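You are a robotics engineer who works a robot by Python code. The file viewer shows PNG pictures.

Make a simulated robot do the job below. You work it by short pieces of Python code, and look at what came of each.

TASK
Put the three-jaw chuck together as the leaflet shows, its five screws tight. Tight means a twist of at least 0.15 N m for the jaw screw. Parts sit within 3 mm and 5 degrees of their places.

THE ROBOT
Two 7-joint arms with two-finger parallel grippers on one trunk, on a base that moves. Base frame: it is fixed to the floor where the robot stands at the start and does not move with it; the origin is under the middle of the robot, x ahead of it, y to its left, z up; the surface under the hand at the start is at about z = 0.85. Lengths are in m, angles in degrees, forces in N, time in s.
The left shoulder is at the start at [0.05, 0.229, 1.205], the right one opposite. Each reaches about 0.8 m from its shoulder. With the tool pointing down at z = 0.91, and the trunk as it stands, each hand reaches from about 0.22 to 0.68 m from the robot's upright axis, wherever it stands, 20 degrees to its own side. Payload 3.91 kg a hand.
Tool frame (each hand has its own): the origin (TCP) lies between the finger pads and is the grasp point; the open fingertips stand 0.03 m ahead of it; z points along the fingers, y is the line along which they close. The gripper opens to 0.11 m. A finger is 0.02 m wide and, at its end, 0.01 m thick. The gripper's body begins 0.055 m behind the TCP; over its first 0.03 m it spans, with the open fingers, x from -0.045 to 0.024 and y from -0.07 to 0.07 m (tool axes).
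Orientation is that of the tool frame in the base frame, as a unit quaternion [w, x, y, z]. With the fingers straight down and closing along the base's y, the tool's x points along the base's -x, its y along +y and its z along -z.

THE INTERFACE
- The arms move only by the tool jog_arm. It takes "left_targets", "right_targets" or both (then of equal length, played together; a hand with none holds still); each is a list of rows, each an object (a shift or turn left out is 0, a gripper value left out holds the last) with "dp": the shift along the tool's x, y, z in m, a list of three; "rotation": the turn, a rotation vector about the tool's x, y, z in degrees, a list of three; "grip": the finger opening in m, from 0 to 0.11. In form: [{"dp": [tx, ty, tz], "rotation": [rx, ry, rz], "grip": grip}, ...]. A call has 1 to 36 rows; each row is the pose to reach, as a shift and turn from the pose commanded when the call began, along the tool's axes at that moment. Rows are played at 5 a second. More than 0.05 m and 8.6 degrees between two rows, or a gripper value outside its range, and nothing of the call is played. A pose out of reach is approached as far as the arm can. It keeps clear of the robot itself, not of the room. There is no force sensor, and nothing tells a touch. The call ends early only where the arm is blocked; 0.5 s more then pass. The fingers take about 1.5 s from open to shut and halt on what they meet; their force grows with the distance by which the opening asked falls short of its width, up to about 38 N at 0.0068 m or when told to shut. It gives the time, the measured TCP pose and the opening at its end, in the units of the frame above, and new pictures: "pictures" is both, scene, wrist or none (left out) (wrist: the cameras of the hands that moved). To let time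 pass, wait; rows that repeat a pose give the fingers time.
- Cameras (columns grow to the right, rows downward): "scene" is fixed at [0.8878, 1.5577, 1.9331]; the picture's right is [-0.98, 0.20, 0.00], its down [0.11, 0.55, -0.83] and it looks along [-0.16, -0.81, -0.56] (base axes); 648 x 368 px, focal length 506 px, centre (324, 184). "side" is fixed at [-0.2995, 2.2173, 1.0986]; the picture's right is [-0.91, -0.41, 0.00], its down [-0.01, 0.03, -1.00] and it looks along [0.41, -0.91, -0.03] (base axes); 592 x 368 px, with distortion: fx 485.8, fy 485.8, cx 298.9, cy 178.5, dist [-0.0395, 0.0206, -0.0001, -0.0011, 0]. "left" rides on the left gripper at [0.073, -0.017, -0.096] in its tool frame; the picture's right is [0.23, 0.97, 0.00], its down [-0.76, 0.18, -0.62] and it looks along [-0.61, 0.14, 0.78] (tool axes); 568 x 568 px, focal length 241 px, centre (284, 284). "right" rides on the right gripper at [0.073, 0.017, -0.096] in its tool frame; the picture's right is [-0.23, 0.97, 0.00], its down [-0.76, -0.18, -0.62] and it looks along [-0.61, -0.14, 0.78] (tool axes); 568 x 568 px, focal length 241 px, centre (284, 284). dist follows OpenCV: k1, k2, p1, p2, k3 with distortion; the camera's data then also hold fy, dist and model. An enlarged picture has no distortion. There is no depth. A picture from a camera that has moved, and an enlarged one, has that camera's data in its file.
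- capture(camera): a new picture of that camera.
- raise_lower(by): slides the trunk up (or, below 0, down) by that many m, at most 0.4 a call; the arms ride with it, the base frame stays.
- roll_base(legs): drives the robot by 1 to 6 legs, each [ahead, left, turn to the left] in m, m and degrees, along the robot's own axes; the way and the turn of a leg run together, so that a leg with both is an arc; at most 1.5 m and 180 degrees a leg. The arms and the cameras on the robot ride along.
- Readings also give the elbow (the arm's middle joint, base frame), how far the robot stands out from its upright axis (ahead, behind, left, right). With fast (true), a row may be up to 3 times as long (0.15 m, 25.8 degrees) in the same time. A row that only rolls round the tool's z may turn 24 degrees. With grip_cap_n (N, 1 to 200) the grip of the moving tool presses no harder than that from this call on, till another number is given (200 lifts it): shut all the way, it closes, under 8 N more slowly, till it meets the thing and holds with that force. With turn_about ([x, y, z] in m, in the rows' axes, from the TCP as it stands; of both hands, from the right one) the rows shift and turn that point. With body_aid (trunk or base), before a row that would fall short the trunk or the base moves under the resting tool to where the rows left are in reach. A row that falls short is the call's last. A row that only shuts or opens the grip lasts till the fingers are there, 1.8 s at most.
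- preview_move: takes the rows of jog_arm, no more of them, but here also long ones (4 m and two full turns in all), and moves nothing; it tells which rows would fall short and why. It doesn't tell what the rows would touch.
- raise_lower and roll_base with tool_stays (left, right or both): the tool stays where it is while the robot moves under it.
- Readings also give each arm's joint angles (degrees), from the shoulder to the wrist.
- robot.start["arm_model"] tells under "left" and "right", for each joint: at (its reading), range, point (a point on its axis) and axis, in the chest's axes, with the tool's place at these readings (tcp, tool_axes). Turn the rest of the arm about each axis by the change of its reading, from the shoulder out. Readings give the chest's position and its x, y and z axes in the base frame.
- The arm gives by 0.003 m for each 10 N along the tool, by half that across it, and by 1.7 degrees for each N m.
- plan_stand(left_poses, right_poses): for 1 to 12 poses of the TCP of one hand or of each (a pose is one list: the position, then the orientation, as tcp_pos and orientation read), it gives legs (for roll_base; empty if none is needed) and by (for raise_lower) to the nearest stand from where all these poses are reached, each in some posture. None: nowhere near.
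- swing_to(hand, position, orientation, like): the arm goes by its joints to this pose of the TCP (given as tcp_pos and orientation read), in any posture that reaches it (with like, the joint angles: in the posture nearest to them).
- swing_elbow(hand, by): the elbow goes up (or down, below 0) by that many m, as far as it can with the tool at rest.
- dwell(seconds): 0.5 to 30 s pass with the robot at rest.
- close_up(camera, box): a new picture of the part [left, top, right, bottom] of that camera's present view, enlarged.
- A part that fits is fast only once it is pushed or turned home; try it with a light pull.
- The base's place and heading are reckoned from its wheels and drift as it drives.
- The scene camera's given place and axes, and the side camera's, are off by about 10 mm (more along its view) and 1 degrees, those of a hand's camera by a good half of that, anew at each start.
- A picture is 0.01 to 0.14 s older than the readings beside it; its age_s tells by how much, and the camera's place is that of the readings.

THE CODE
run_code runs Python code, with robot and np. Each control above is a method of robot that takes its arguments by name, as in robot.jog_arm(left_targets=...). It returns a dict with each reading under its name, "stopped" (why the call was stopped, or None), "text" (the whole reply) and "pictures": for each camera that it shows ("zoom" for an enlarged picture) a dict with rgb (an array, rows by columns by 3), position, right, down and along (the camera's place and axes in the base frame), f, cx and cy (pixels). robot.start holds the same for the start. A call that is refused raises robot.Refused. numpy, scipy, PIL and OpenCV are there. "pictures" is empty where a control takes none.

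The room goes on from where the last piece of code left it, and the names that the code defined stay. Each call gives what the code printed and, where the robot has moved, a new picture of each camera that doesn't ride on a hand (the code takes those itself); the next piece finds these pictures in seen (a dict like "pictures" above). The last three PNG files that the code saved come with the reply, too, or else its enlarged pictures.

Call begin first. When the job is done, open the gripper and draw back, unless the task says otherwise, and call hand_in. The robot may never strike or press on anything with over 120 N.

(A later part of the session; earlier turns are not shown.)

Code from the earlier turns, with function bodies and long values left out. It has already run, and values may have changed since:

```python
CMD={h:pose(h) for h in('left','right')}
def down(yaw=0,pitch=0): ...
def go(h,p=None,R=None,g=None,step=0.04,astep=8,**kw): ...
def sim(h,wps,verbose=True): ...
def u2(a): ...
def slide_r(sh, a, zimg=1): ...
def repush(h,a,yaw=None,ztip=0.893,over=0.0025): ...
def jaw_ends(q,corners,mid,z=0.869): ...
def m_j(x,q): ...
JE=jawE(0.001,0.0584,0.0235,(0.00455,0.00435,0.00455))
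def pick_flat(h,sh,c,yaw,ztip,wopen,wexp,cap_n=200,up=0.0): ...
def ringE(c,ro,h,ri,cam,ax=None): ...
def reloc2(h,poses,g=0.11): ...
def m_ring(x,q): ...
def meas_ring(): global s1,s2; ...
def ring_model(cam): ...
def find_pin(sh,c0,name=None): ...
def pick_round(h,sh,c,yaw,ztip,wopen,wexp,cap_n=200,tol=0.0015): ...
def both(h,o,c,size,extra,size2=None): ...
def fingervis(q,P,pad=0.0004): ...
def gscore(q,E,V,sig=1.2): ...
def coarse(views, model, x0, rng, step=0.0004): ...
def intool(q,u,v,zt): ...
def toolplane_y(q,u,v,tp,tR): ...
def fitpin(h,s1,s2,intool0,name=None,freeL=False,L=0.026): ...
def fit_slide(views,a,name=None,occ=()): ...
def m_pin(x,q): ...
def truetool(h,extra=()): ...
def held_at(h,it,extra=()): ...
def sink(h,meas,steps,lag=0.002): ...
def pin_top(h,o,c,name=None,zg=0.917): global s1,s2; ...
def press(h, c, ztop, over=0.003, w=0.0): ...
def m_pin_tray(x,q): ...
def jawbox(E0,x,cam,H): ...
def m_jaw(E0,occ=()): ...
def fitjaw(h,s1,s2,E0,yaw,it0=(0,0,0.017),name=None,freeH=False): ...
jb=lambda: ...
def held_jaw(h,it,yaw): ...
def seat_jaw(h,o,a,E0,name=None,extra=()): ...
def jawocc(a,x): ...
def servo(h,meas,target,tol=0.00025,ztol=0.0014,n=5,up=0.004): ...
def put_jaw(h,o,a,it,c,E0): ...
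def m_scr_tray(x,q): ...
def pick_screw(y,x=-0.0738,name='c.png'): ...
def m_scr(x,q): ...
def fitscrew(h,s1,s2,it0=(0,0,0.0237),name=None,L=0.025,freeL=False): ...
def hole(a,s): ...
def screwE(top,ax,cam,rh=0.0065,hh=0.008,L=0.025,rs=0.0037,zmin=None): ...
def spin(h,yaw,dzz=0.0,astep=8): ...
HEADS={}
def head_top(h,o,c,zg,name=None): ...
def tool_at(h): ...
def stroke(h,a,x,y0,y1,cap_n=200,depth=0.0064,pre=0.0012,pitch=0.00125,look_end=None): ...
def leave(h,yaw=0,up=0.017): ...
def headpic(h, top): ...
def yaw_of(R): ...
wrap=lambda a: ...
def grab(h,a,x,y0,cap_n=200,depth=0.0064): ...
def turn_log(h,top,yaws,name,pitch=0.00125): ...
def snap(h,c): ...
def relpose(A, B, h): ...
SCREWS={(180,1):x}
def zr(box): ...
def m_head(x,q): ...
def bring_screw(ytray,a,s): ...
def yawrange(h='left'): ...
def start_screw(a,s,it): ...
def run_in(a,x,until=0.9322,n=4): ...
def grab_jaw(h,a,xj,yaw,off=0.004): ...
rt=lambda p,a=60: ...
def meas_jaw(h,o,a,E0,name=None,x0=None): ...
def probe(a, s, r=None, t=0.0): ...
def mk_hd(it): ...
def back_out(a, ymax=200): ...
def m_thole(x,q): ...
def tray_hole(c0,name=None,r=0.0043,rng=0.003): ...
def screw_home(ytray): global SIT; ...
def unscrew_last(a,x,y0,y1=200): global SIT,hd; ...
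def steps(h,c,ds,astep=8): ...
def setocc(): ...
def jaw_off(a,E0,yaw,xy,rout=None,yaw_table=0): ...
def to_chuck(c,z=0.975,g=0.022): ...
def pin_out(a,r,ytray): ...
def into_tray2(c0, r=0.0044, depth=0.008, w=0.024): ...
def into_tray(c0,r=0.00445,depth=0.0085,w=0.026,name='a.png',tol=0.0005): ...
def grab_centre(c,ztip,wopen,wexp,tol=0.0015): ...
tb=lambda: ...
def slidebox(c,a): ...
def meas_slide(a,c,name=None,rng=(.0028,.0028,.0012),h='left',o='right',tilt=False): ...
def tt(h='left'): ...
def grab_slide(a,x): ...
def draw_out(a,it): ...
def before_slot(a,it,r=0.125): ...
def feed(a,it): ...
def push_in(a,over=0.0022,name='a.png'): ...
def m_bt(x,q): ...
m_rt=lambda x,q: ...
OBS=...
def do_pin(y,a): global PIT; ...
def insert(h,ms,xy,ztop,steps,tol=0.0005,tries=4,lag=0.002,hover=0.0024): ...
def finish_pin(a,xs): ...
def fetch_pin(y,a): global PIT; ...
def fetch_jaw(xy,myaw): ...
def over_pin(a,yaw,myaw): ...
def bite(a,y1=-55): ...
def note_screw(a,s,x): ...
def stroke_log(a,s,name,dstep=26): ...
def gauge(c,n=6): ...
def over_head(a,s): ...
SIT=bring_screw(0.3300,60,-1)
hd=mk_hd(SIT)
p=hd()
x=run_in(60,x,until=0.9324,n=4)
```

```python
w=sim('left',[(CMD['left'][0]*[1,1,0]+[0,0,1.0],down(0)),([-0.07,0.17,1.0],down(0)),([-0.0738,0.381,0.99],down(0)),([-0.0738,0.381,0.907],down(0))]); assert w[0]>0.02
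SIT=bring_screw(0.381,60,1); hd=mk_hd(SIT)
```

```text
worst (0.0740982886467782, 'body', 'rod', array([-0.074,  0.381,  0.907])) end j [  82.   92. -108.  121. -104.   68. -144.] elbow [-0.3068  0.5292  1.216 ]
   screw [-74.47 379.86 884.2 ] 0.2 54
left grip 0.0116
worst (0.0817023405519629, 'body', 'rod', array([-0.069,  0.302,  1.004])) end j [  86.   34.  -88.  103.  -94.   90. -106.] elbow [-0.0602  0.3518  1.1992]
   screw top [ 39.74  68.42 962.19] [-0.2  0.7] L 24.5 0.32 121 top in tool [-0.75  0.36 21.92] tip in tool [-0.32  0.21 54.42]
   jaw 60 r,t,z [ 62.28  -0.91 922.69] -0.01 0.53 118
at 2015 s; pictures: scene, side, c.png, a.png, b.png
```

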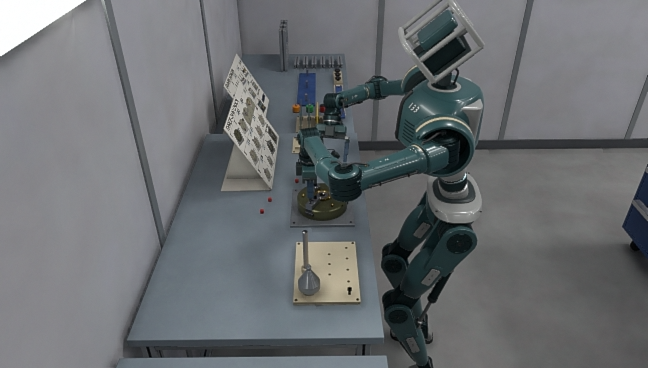

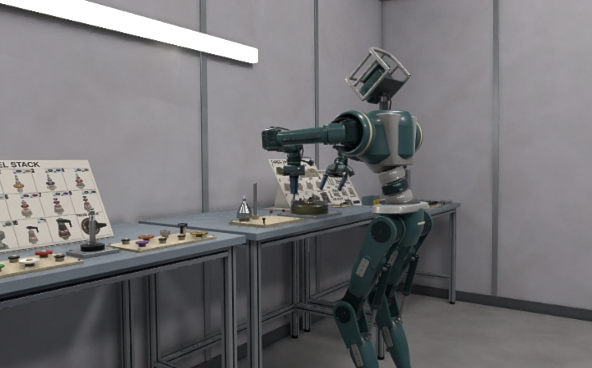

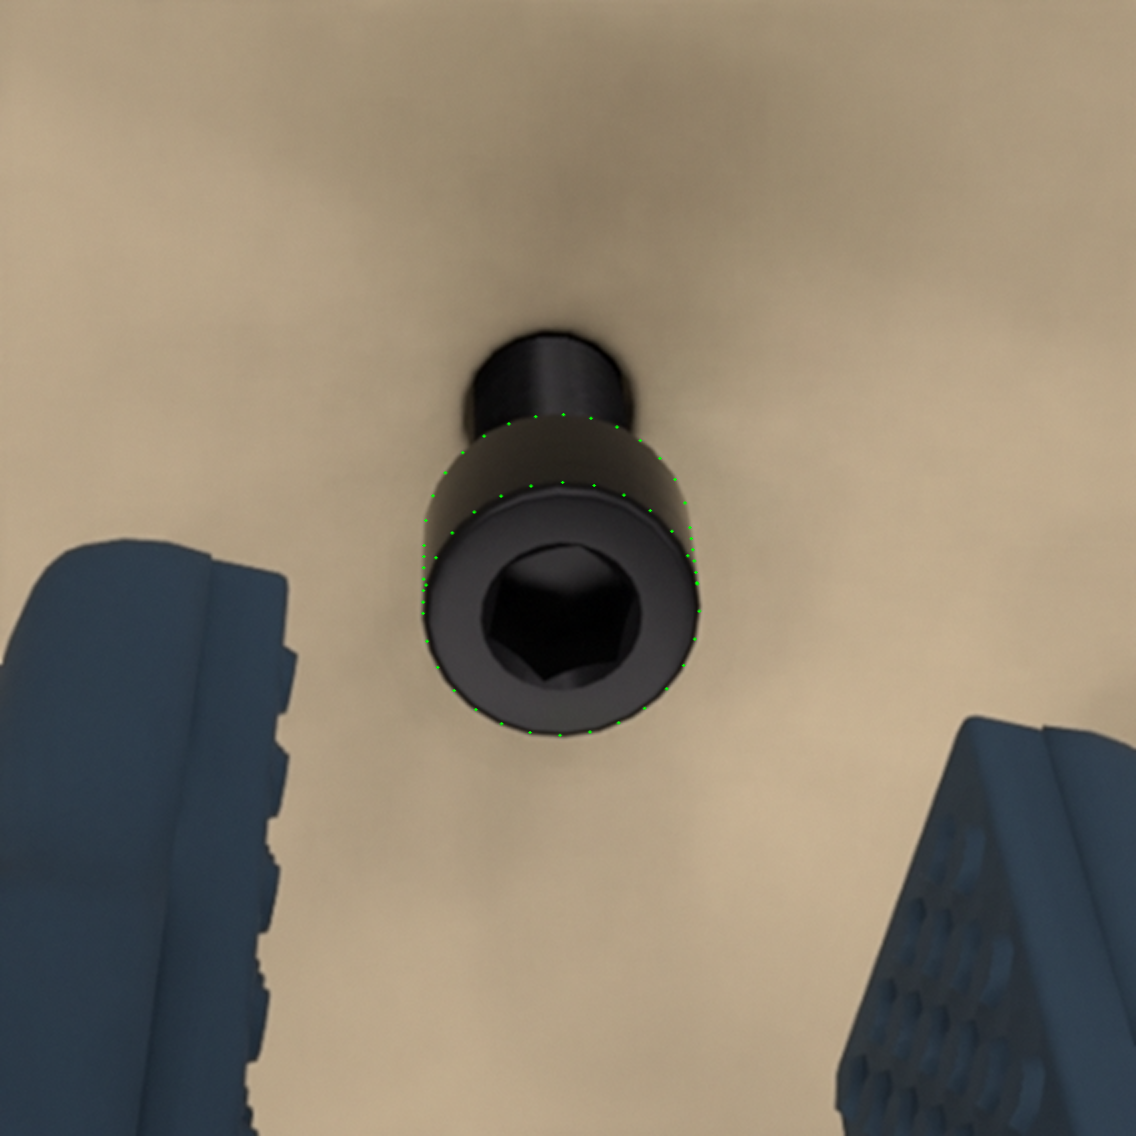

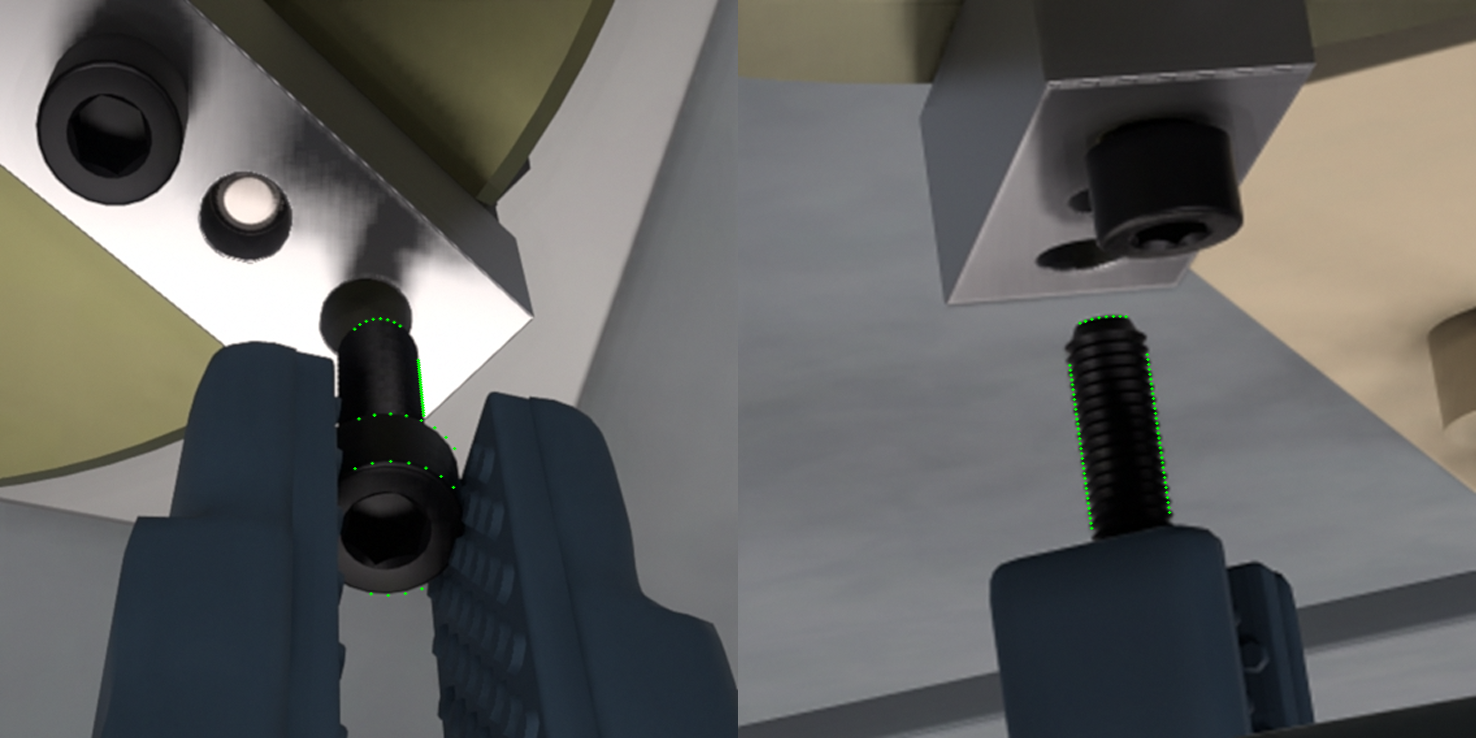

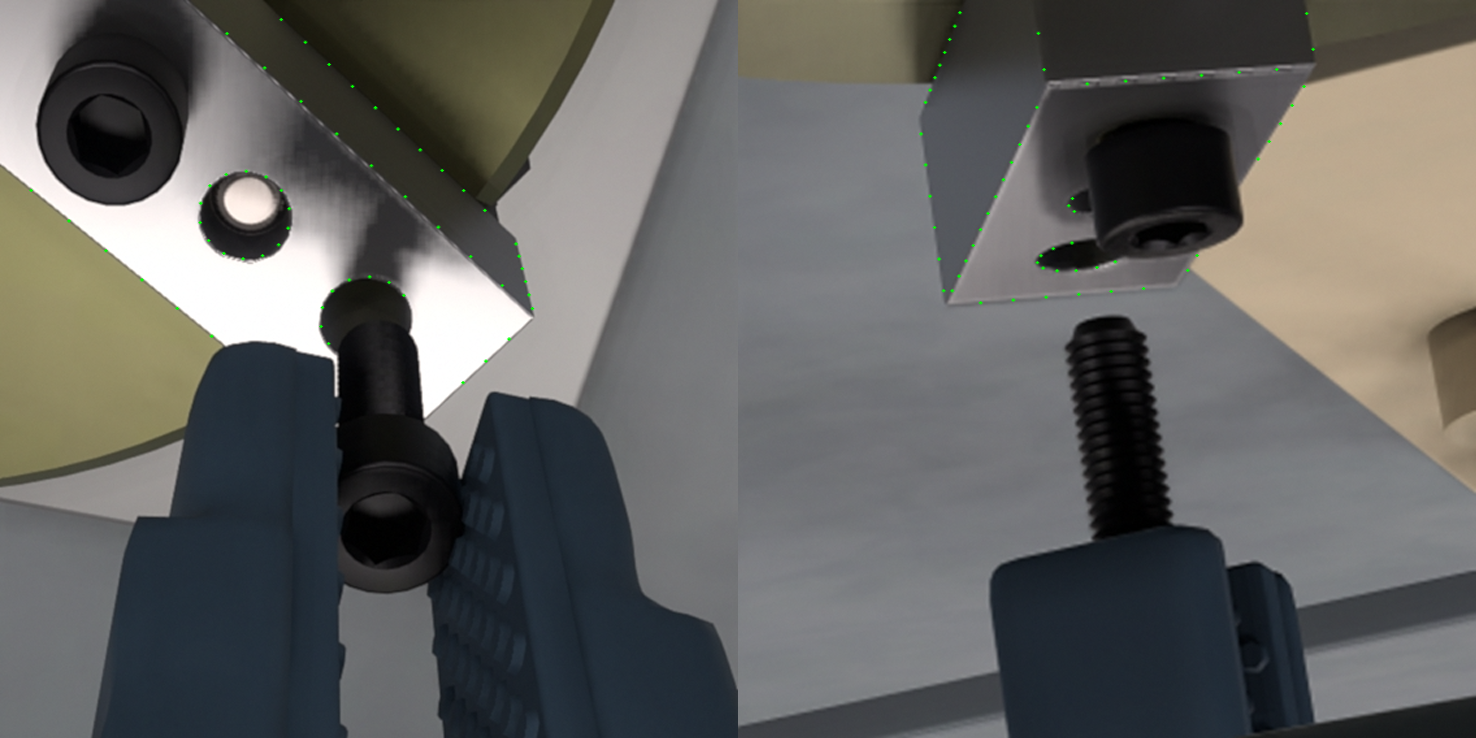

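```python
p=probe(60,1,r=0.0786,t=-0.0003)
go('left',CMD['left'][0]-0.0007*u2(60),None,verbose=False,chk=False)
print(yawrange()); print(bite(60,-45)); print(rt(hd(),60))
```

```text
off mm [-0.39 -0.    2.48]
   off mm [ 0.46 -0.04  0.1 ]
   at [ 40.09  67.42 953.35] lag -0.25
   at [ 39.64  67.44 948.77] lag 0.17
   at [ 40.57  66.72 944.54] lag 0.94
   at [ 40.83  67.52 940.88] lag 1.28
   off mm [ 1.27 -0.4   1.88]
   off mm [ 0.11 -0.19 -0.73]
   down [ 78.52  -0.49 937.1 ] lag 0.02
   down [ 78.6   -0.25 935.47] lag -0.41
   down [ 78.68  -0.22 935.32] lag 0.64
   down [ 78.72  -0.24 935.3 ] lag 1.82
(265.8, -52.2)
   turned [ 78.95  -0.36 935.23]
   pull [ 78.5   -0.34 935.44] held
True
[ 78.53  -0.32 935.44]
at 2027 s; pictures: scene, side, 5613_zoom.png, 5616_zoom.png, 5619_zoom.png
```

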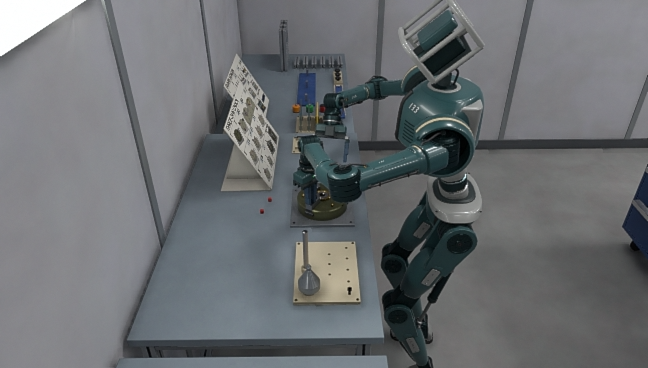

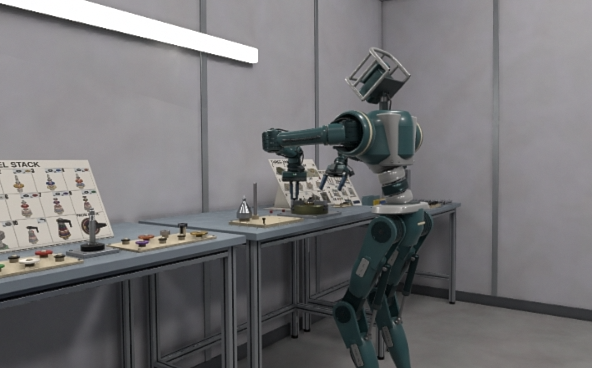

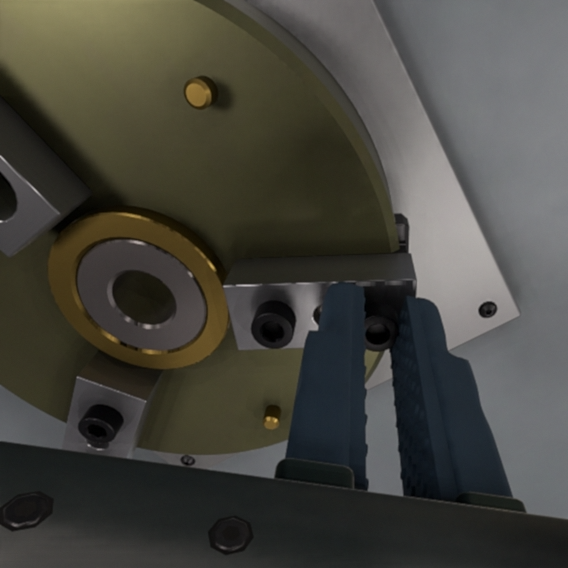

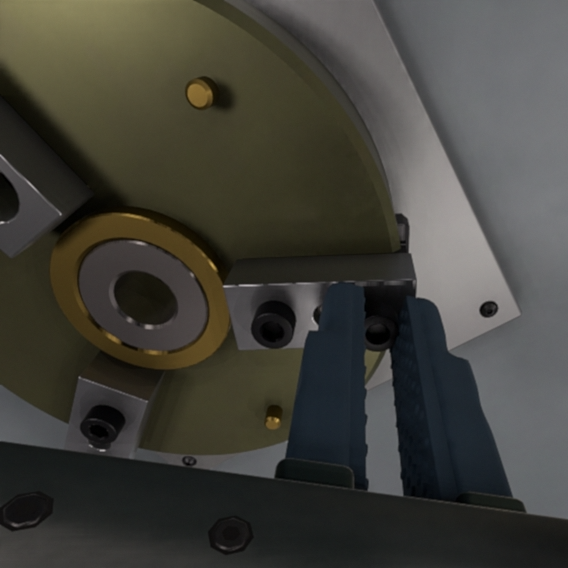

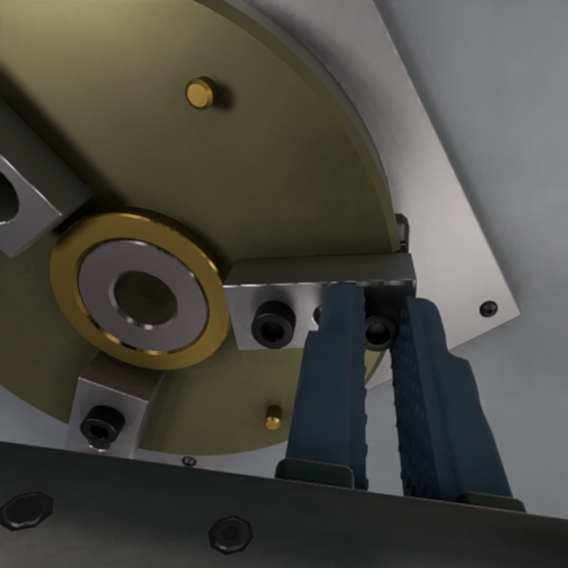

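```python
p=hd(); leave('left')
x,ss=head_top('left','right',p,p[2],'a.png')
x=run_in(60,x,until=0.9324,n=4)
note_screw(60,1,x); print(rt(x[:3],60))
xj=meas_jaw('left','right',60,JE,'a.png')
```

```text
left grip 0.0216
   head top [ 39.6   67.75 935.37] [-2.2  2.2] 0.83 118
   off mm [-0.48 -0.94 -0.3 ]
   off mm [-0.5   0.09 -0.96]
   off mm [-0.42  0.47  0.7 ]
   off mm [ 0.17 -0.36 -0.59]
left grip 0.0114
left grip 0.0225
   head top [ 39.41  67.61 934.28] [-0.6 -0.5] 0.65 108
   stroke 265.0 -52.0 went in 1.09
   off mm [ 0.2   0.13 -0.56]
left grip 0.0118
left grip 0.022
   head top [ 39.12  68.03 933.15] [-2.2  2.7] 0.68 116
   stroke 265.0 -52.0 went in 1.13
   off mm [0.24 0.66 0.4 ]
   off mm [ 0.61 -0.24  0.17]
   off mm [-0.52  0.13 -0.18]
left grip 0.0123
left grip 0.0217
   head top [ 39.51  67.76 932.15] [-1.7  2.6] 0.81 115
   stroke 265.0 -52.0 went in 1.0
[ 78.44  -0.33 932.15]
   jaw 60 r,t,z [ 62.36  -0.79 922.63] -0.49 0.63 131
at 2092 s; pictures: scene, side, b.png, a.png
```

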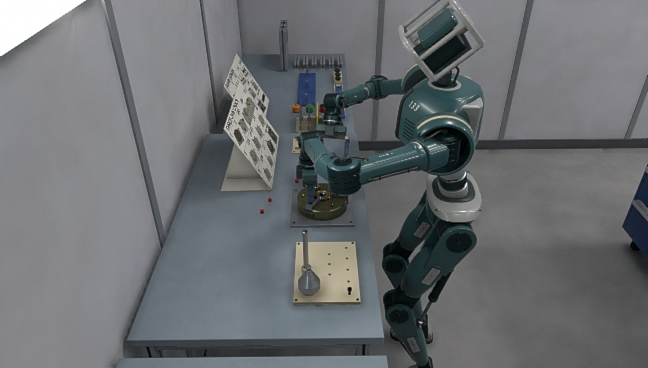

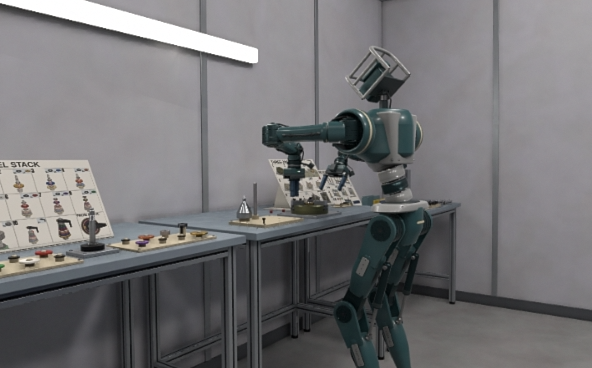

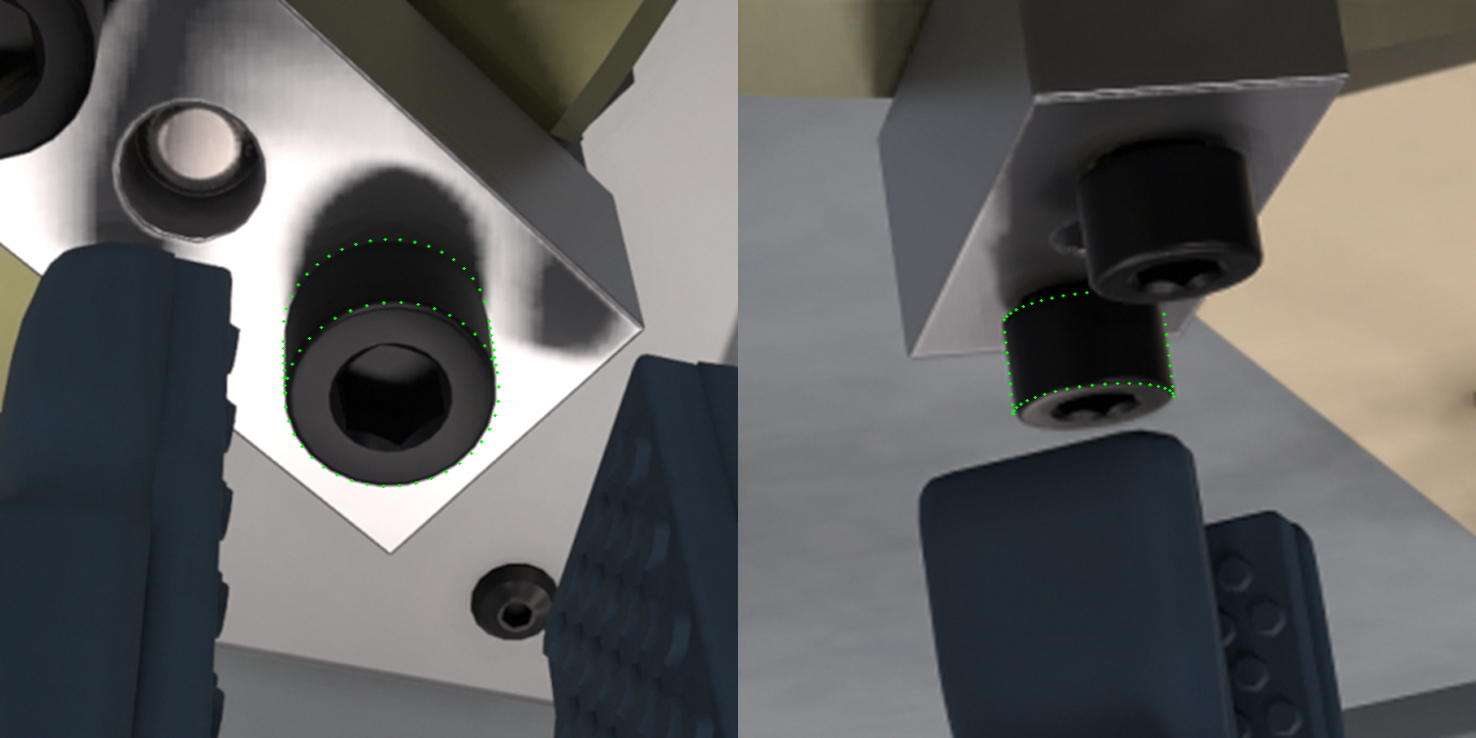

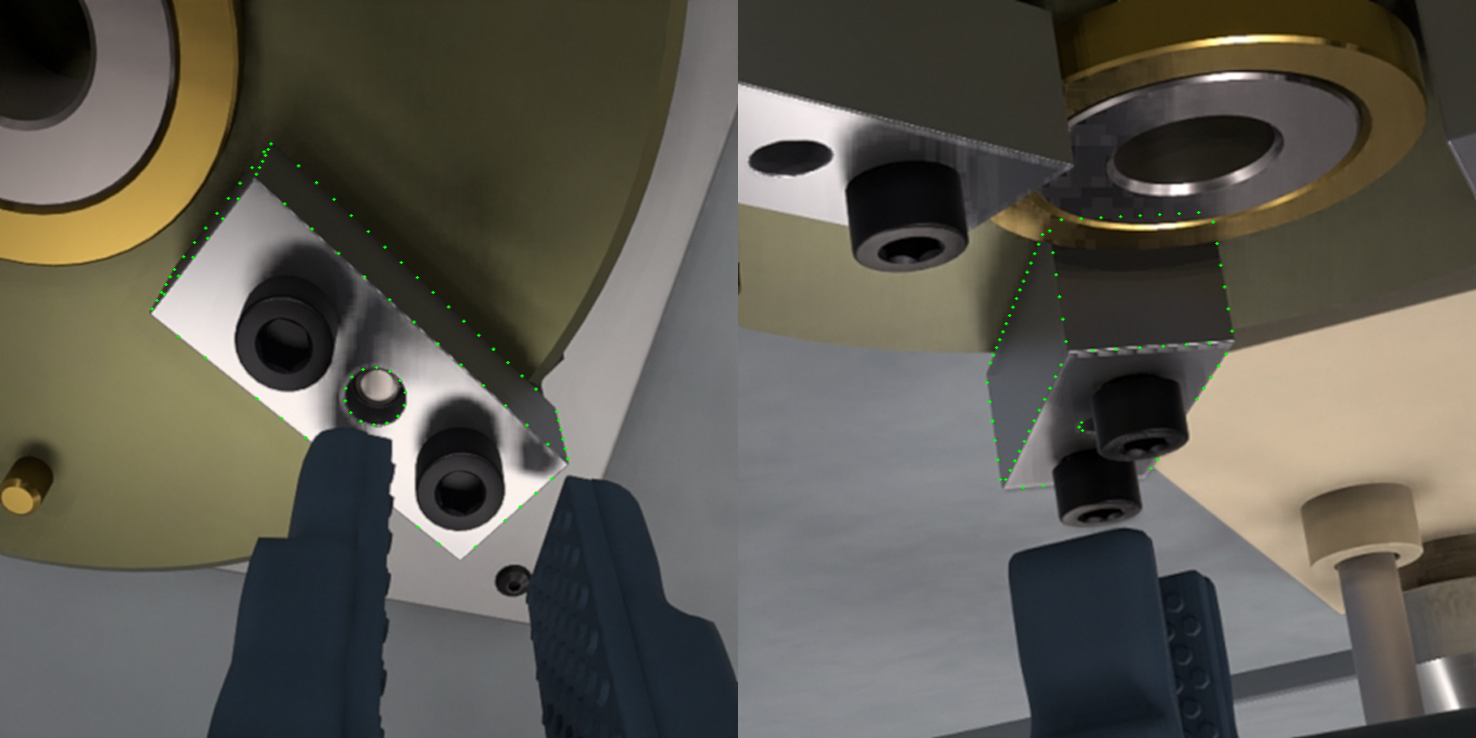

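```python
x=SCREWS[(60,1)].copy(); HEADS.pop((60,1))
x=run_in(60,x,until=0.931,n=1); SCREWS[(60,1)]=x
out=stroke_log(60,1,'c.png')
o=gauge(x[:3])
```

```text
off mm [-0.79  0.15 -0.52]
   off mm [0.22 1.03 0.18]
   off mm [-0.32 -0.1   0.18]
left grip 0.0112
left grip 0.0225
   head top [ 39.45  67.67 930.8 ] [-0.  -0.8] 0.58 111
   stroke 265.0 -52.0 went in 1.34
   off mm [-0.43 -1.17 -0.59]
   off mm [ 0.29 -0.37  0.2 ]
left grip 0.0118
   yaw   265 lag read -0.18 pic -0.19  hex -21.6 (0.13) tool [ 39.4  67.3 955. ] grip 0.0118
   yaw   239 lag read -0.22 pic -0.22  hex -10.5 (0.13) tool [ 39.1  67.3 955. ] grip 0.0118
   yaw   213 lag read -0.31 pic -0.27  hex  13.0 (0.19) tool [ 39.   67.4 954.8] grip 0.0118
   yaw   187 lag read  0.11 pic  0.00  hex  20.7 (0.17) tool [ 39.1  67.5 954.8] grip 0.0118
   yaw   161 lag read  0.11 pic  0.05  hex   7.2 (0.04) tool [ 39.4  67.7 954.7] grip 0.0117
   yaw   135 lag read  0.03 pic  0.03  hex   6.7 (0.21) tool [ 39.9  67.4 954.6] grip 0.0114
   yaw   109 lag read  0.03 pic  0.26  hex   8.5 (0.07) tool [ 39.6  66.8 954.5] grip 0.0115
   yaw    83 lag read -0.06 pic  0.16  hex  18.4 (0.12) tool [ 39.1  66.6 954.3] grip 0.0121
   yaw    57 lag read  0.14 pic  0.04  hex -25.2 (0.15) tool [ 38.3  66.3 954.1] grip 0.0123
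   yaw    31 lag read  0.05 pic -0.00  hex   2.3 (0.18) tool [ 38.3  67.  954. ] grip 0.0113
   yaw     5 lag read -0.07 pic  0.02  hex  17.9 (0.28) tool [ 39.1  67.5 954. ] grip 0.0119
   yaw   -21 lag read  0.08 pic  0.23  hex  12.4 (0.07) tool [ 39.4  67.5 954. ] grip 0.0118
left grip 0.0224
left grip 0.0121
   step, lag by picture, by reading: [(-1, 0.27, 0.19), (-1, 0.29, 0.36), (-1, 0.42, 0.19), (-1, 0.51, 0.36), (-1, 0.77, 0.55), (-1, 0.35, 0.24)]
at 2138 s; pictures: scene, side, b.png, c.png
```

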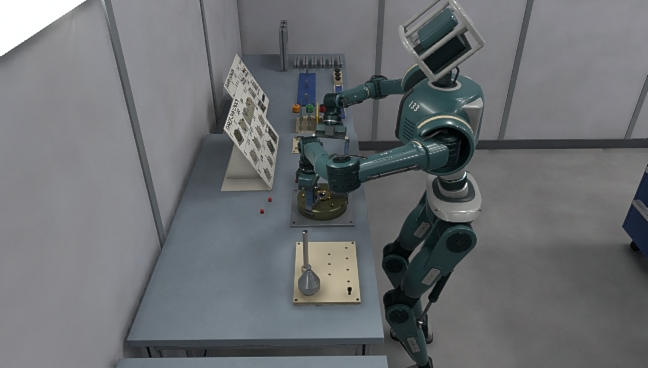

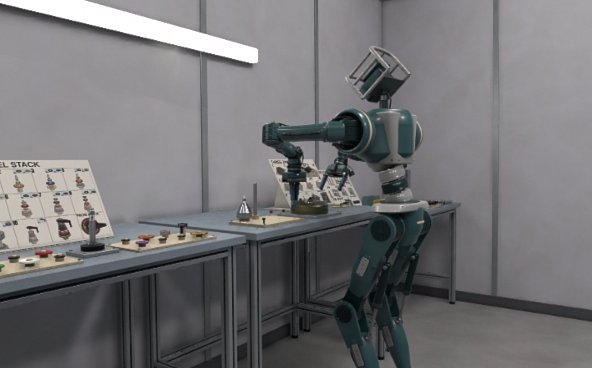

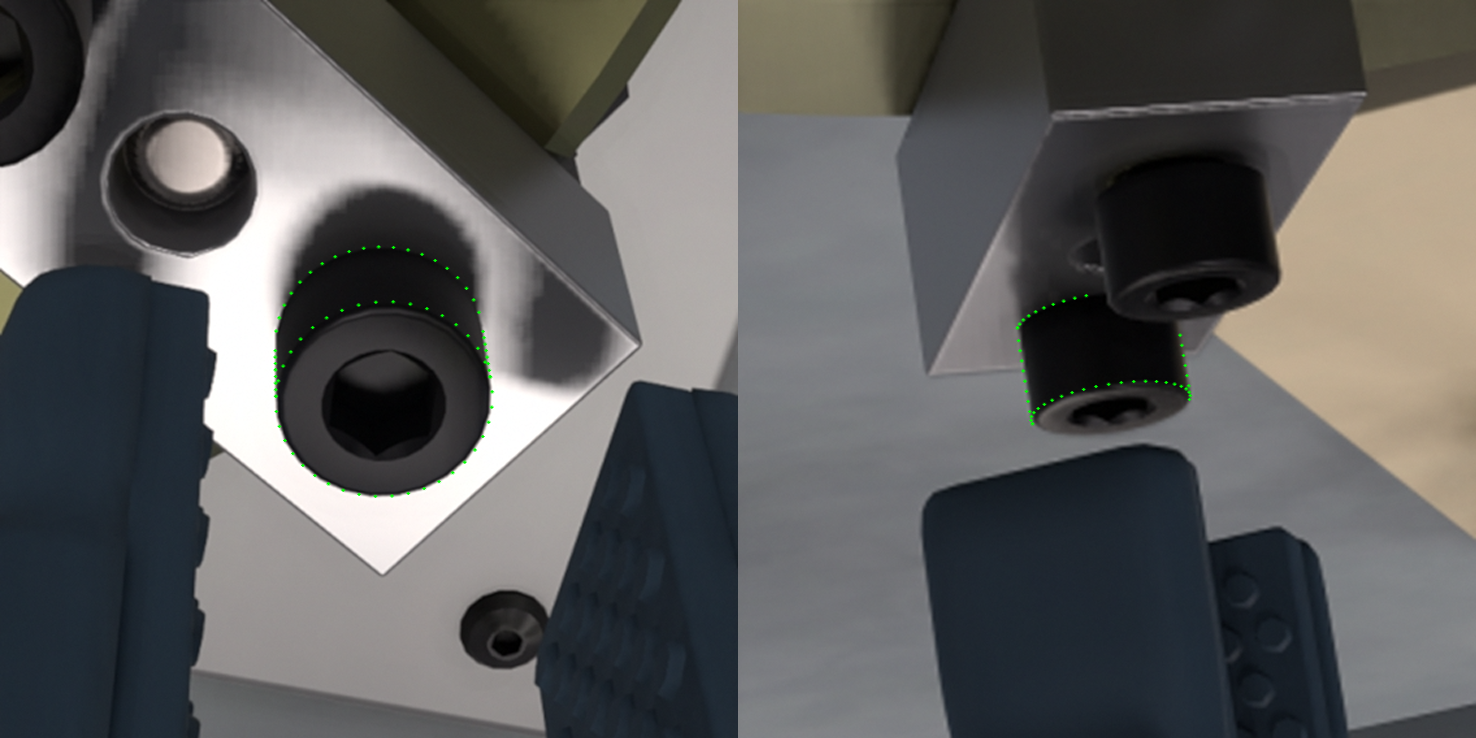

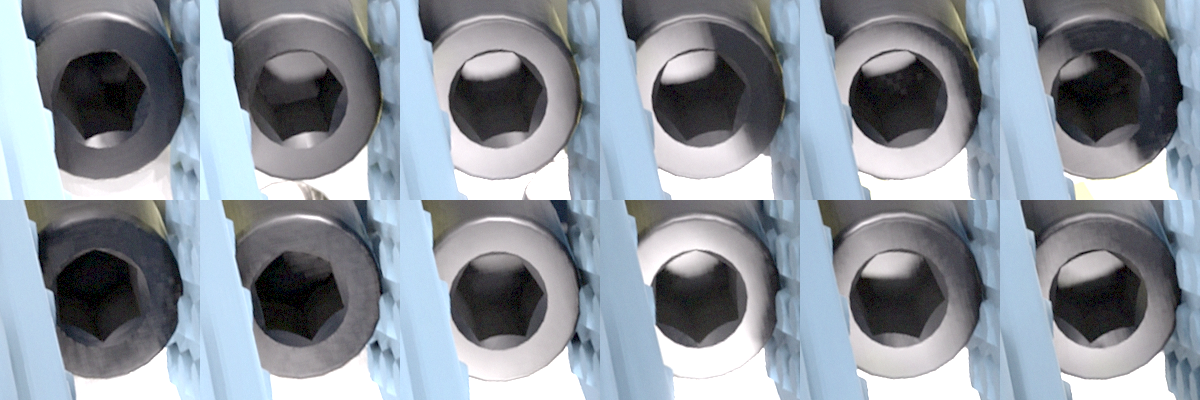

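```python
leave('left'); x,ss=head_top('left','right',x,0.9306,'a.png'); note_screw(60,1,x); print(rt(x[:3],60))
x=over_head(60,-1)
x=run_in(60,x,until=0.9312,n=1); SCREWS[(60,-1)]=x
out=stroke_log(60,-1,'c.png')
o=gauge(x[:3])
```

```text
left grip 0.0218
   head top [ 39.32  67.75 930.63] [-0.3 -1.9] 0.72 114
[ 78.33  -0.17 930.63]
   head top [ 23.14  40.63 931.93] [-0.1 -0.1] 0.58 106
[ 46.76   0.27 931.93]
   off mm [ 0.16  0.46 -0.45]
left grip 0.0112
left grip 0.0223
   head top [ 23.26  40.76 930.81] [-0.1 -0.6] 0.51 122
   stroke 260.0 -58.0 went in 1.12
   off mm [-0.22  0.37 -0.36]
left grip 0.0123
   yaw   260 lag read -0.11 pic  0.07  hex  28.4 (0.11) tool [ 23.1  40.9 954.6] grip 0.0123
   yaw   234 lag read -0.31 pic -0.17  hex  -5.1 (0.14) tool [ 23.3  40.9 954.5] grip 0.0123
   yaw   208 lag read  0.03 pic -0.02  hex  13.6 (0.21) tool [ 23.5  40.7 954.4] grip 0.0123
   yaw   182 lag read  0.06 pic  0.12  hex  27.2 (0.23) tool [ 23.5  40.6 954.3] grip 0.0123
   yaw   156 lag read -0.04 pic  0.07  hex  21.9 (0.05) tool [ 23.5  40.4 954.3] grip 0.0118
   yaw   130 lag read  0.15 pic  0.13  hex  13.2 (0.18) tool [ 23.4  40.2 954.3] grip 0.0114
   yaw   104 lag read -0.33 pic -0.21  hex  11.3 (0.10) tool [ 23.   40.6 954.2] grip 0.0114
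   yaw    78 lag read  0.39 pic  0.29  hex  18.9 (0.17) tool [ 22.9  39.6 954.2] grip 0.0118
   yaw    52 lag read -0.01 pic -0.06  hex -22.5 (0.20) tool [ 22.3  39.5 954.2] grip 0.0118
   yaw    26 lag read  0.17 pic  0.16  hex   4.4 (0.21) tool [ 22.7  40.6 955. ] grip 0.0117
   yaw     0 lag read  0.21 pic  0.14  hex  18.3 (0.32) tool [ 23.1  40.8 955. ] grip 0.0122
   yaw   -26 lag read  0.15 pic  0.19  hex  16.7 (0.11) tool [ 23.   40.4 955.1] grip 0.0115
left grip 0.0223
left grip 0.0118
   step, lag by picture, by reading: [(-1, 0.11, 0.06), (-1, 0.27, 0.22), (-1, 0.3, 0.25), (-1, 0.49, 0.44), (-1, 0.07, -0.0), (-1, 0.25, 0.16)]
at 2186 s; pictures: scene, side, a.png, b.png, c.png
```

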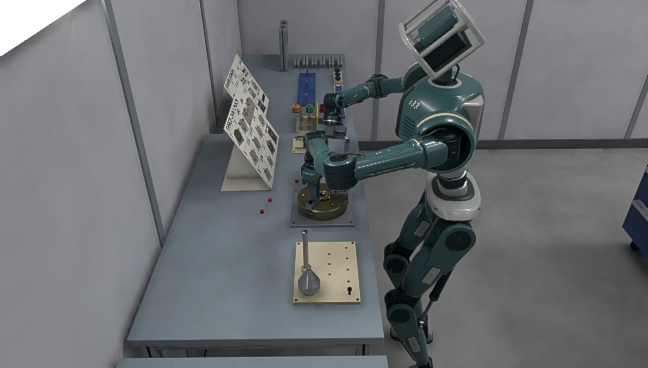

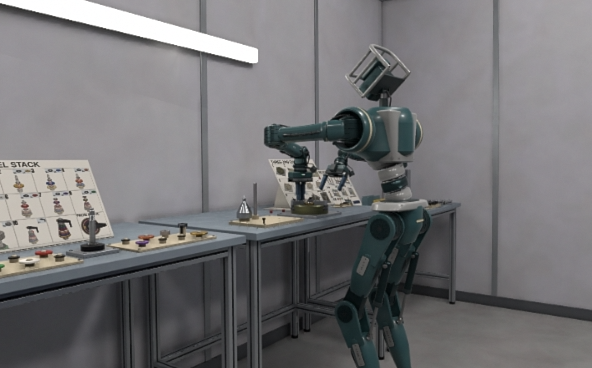

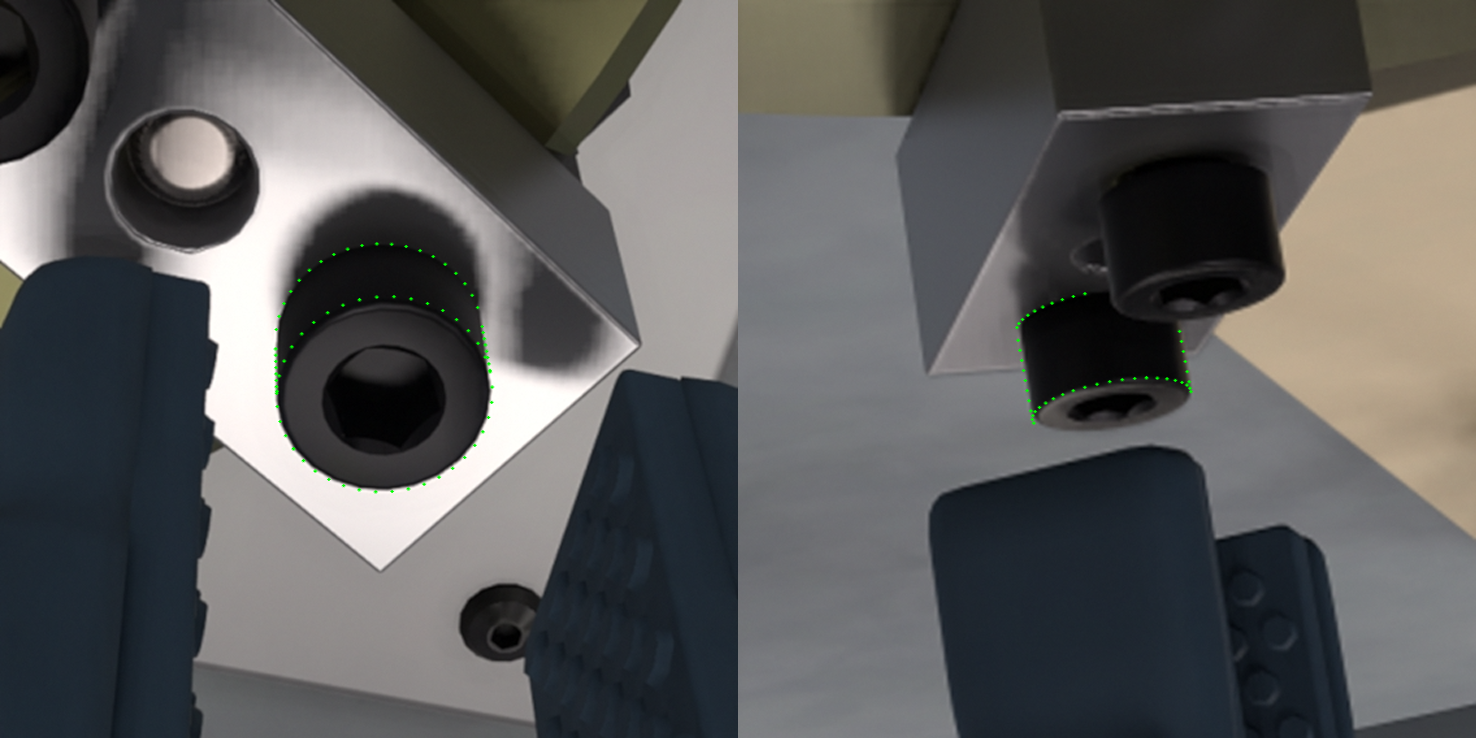

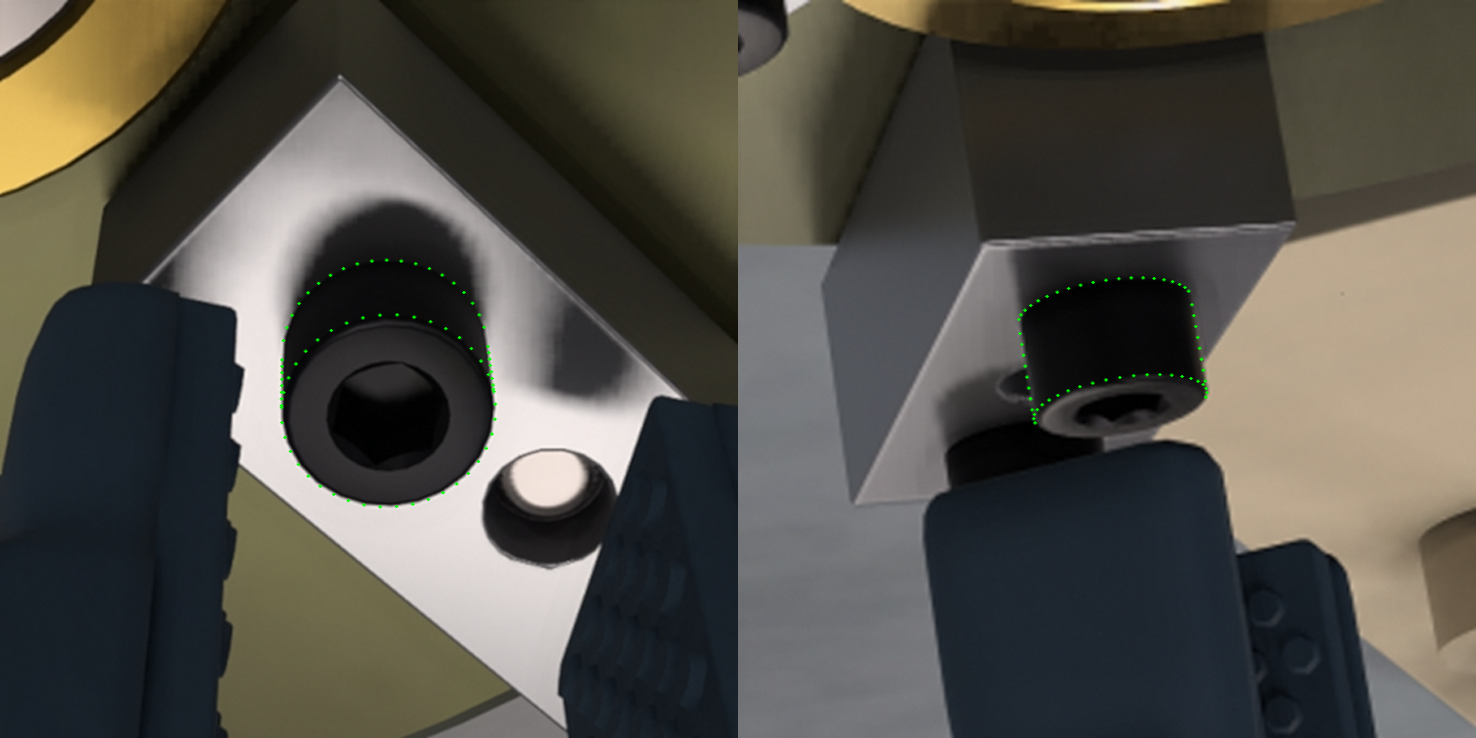

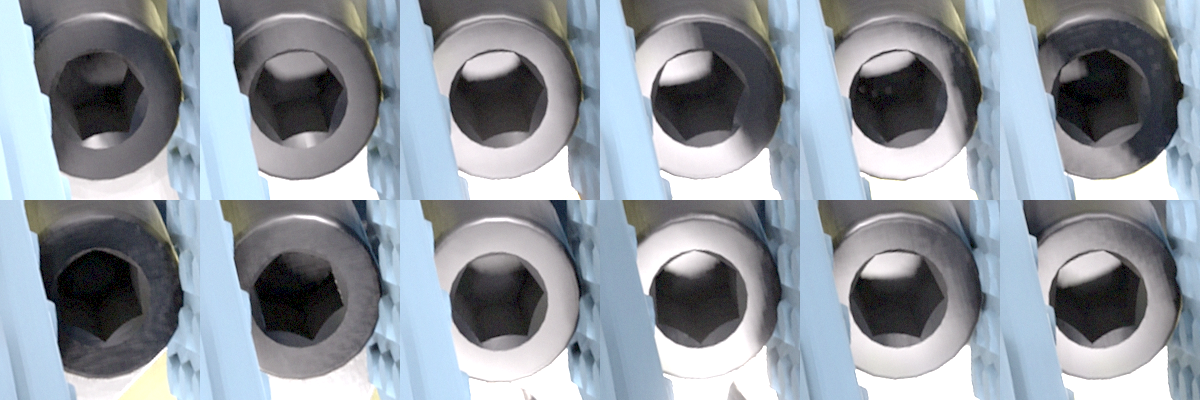

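```python
leave('left'); x,ss=head_top('left','right',x,0.9306,'a.png'); print(rt(x[:3],60)); SCREWS[(60,-1)]=x
def extra(a,s,n=8):
    x=SCREWS[(a,s)]; HEADS.pop((a,s),None)
    y0,y1=yawrange(); y0=np.floor(y0); y1=np.ceil(max(y1+12,y0-300))
    grab('left',a,x,y0); go('left',CMD['left'][0]-0.0004*u2(a)-[0,0,0.0004],None,verbose=False,chk=False)
    spin('left',y1); o=gauge(x[:3],n)
    leave('left'); x,ss=head_top('left','right',x,0.9306,'b.png'); note_screw(a,s,x); print(rt(x[:3],a))
extra(60,-1)
```

```text
left grip 0.0217
   head top [ 23.11  40.59 930.63] [ 0.1 -1.1] 0.61 127
[ 46.71   0.28 930.63]
   off mm [-0.21 -0.11  0.13]
left grip 0.0115
left grip 0.0224
left grip 0.0118
   step, lag by picture, by reading: [(-1, 0.46, 0.38), (-1, 0.36, 0.15), (-1, 0.38, 0.17), (-1, 0.68, 0.45), (-1, 0.23, 0.06), (-1, 0.38, 0.3), (-1, 0.71, 0.42), (-1, 0.29, 0.09)]
left grip 0.0225
   head top [ 23.08  40.61 930.64] [ 0.2 -1.4] 0.61 125
[ 46.71   0.31 930.64]
at 2213 s; pictures: scene, side, a.png, b.png
```

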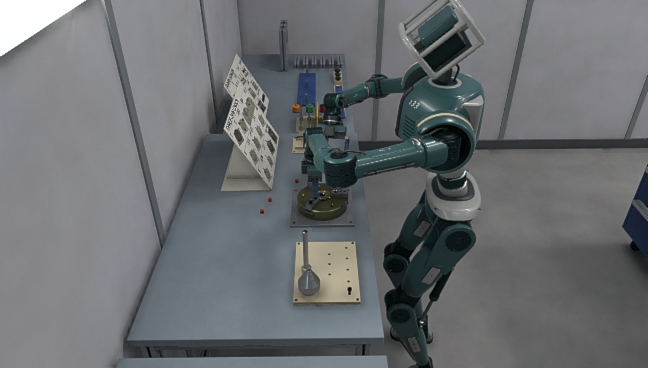

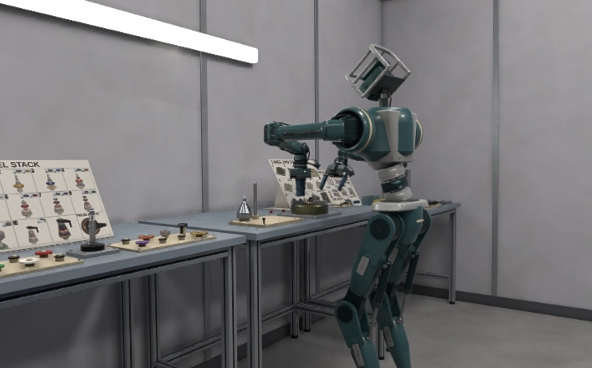

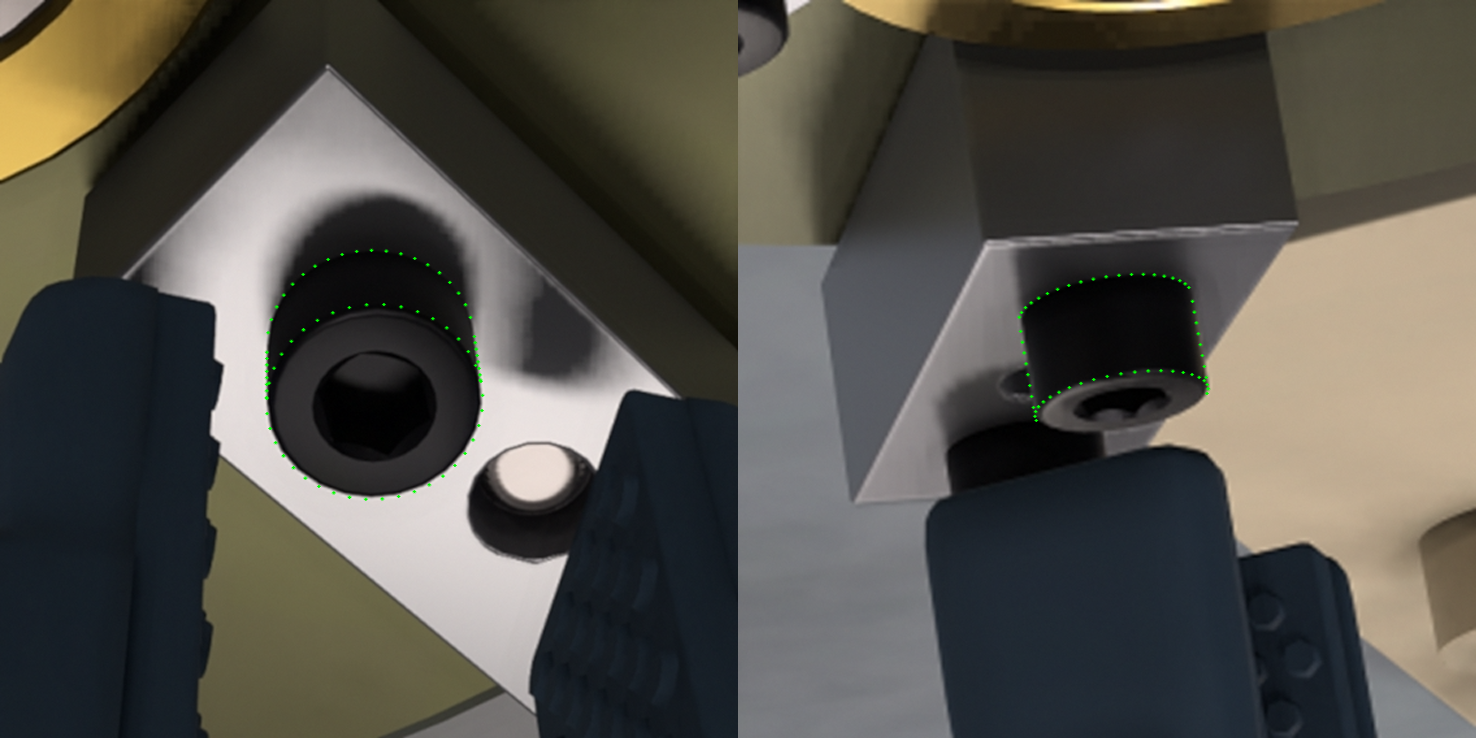

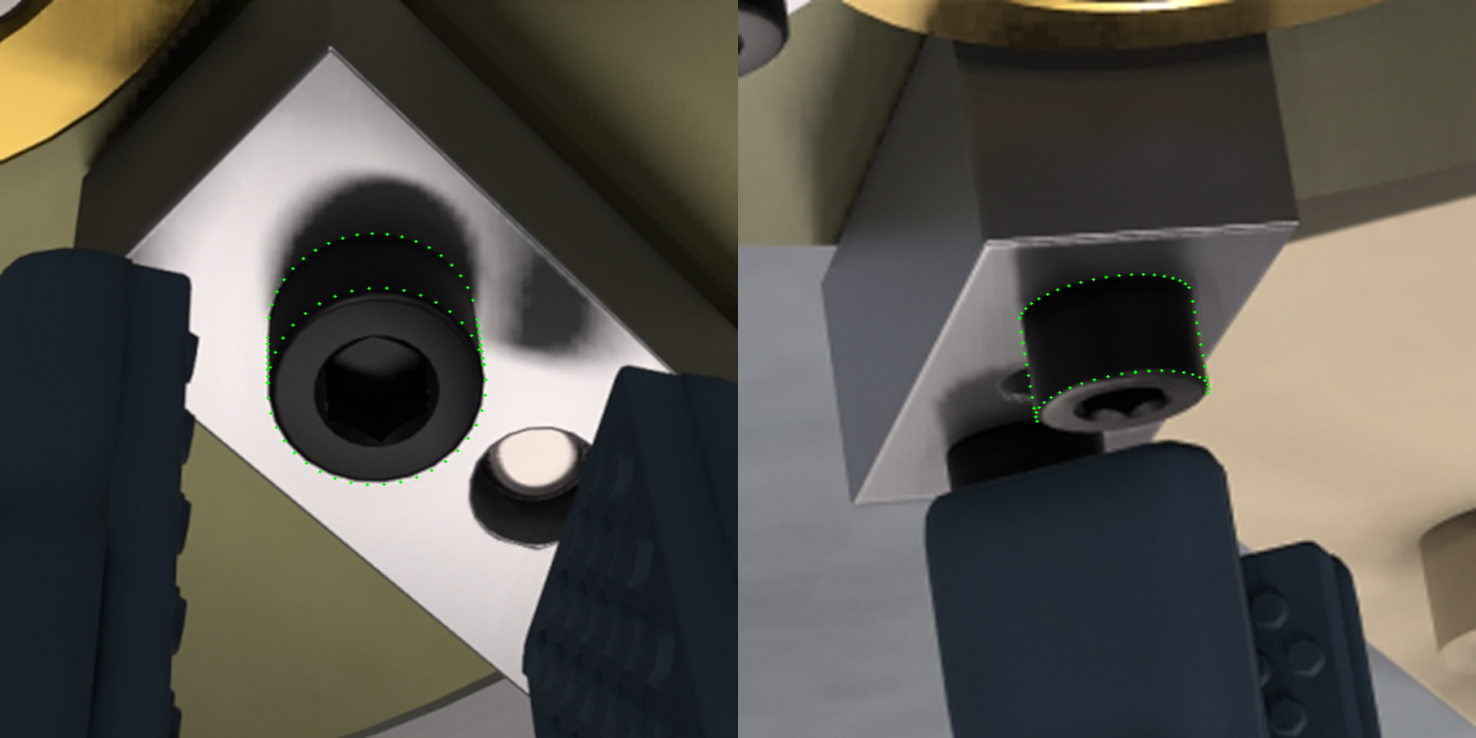

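```python
x=over_head(60,1); extra(60,1)
xj=meas_jaw('left','right',60,JE,'a.png')
```

```text
head top [ 39.3   67.69 930.65] [ 0.1 -1.8] 0.73 120
[ 78.27  -0.19 930.65]
   off mm [ 0.21 -0.2  -0.04]
left grip 0.0115
left grip 0.0224
left grip 0.0119
   step, lag by picture, by reading: [(-1, 0.77, 0.64), (-1, 0.42, 0.3), (-1, 0.64, 0.57), (-1, 0.88, 0.7), (-1, 0.47, 0.4), (-1, 0.44, 0.53), (-1, 0.65, 0.51), (-1, 0.89, 0.78)]
left grip 0.0223
   head top [ 39.33  67.7  930.66] [ 0.  -1.6] 0.68 117
[ 78.3   -0.21 930.66]
   jaw 60 r,t,z [ 62.41  -0.65 922.62] -1.14 0.54 134
at 2239 s; pictures: scene, side, b.png, a.png
```

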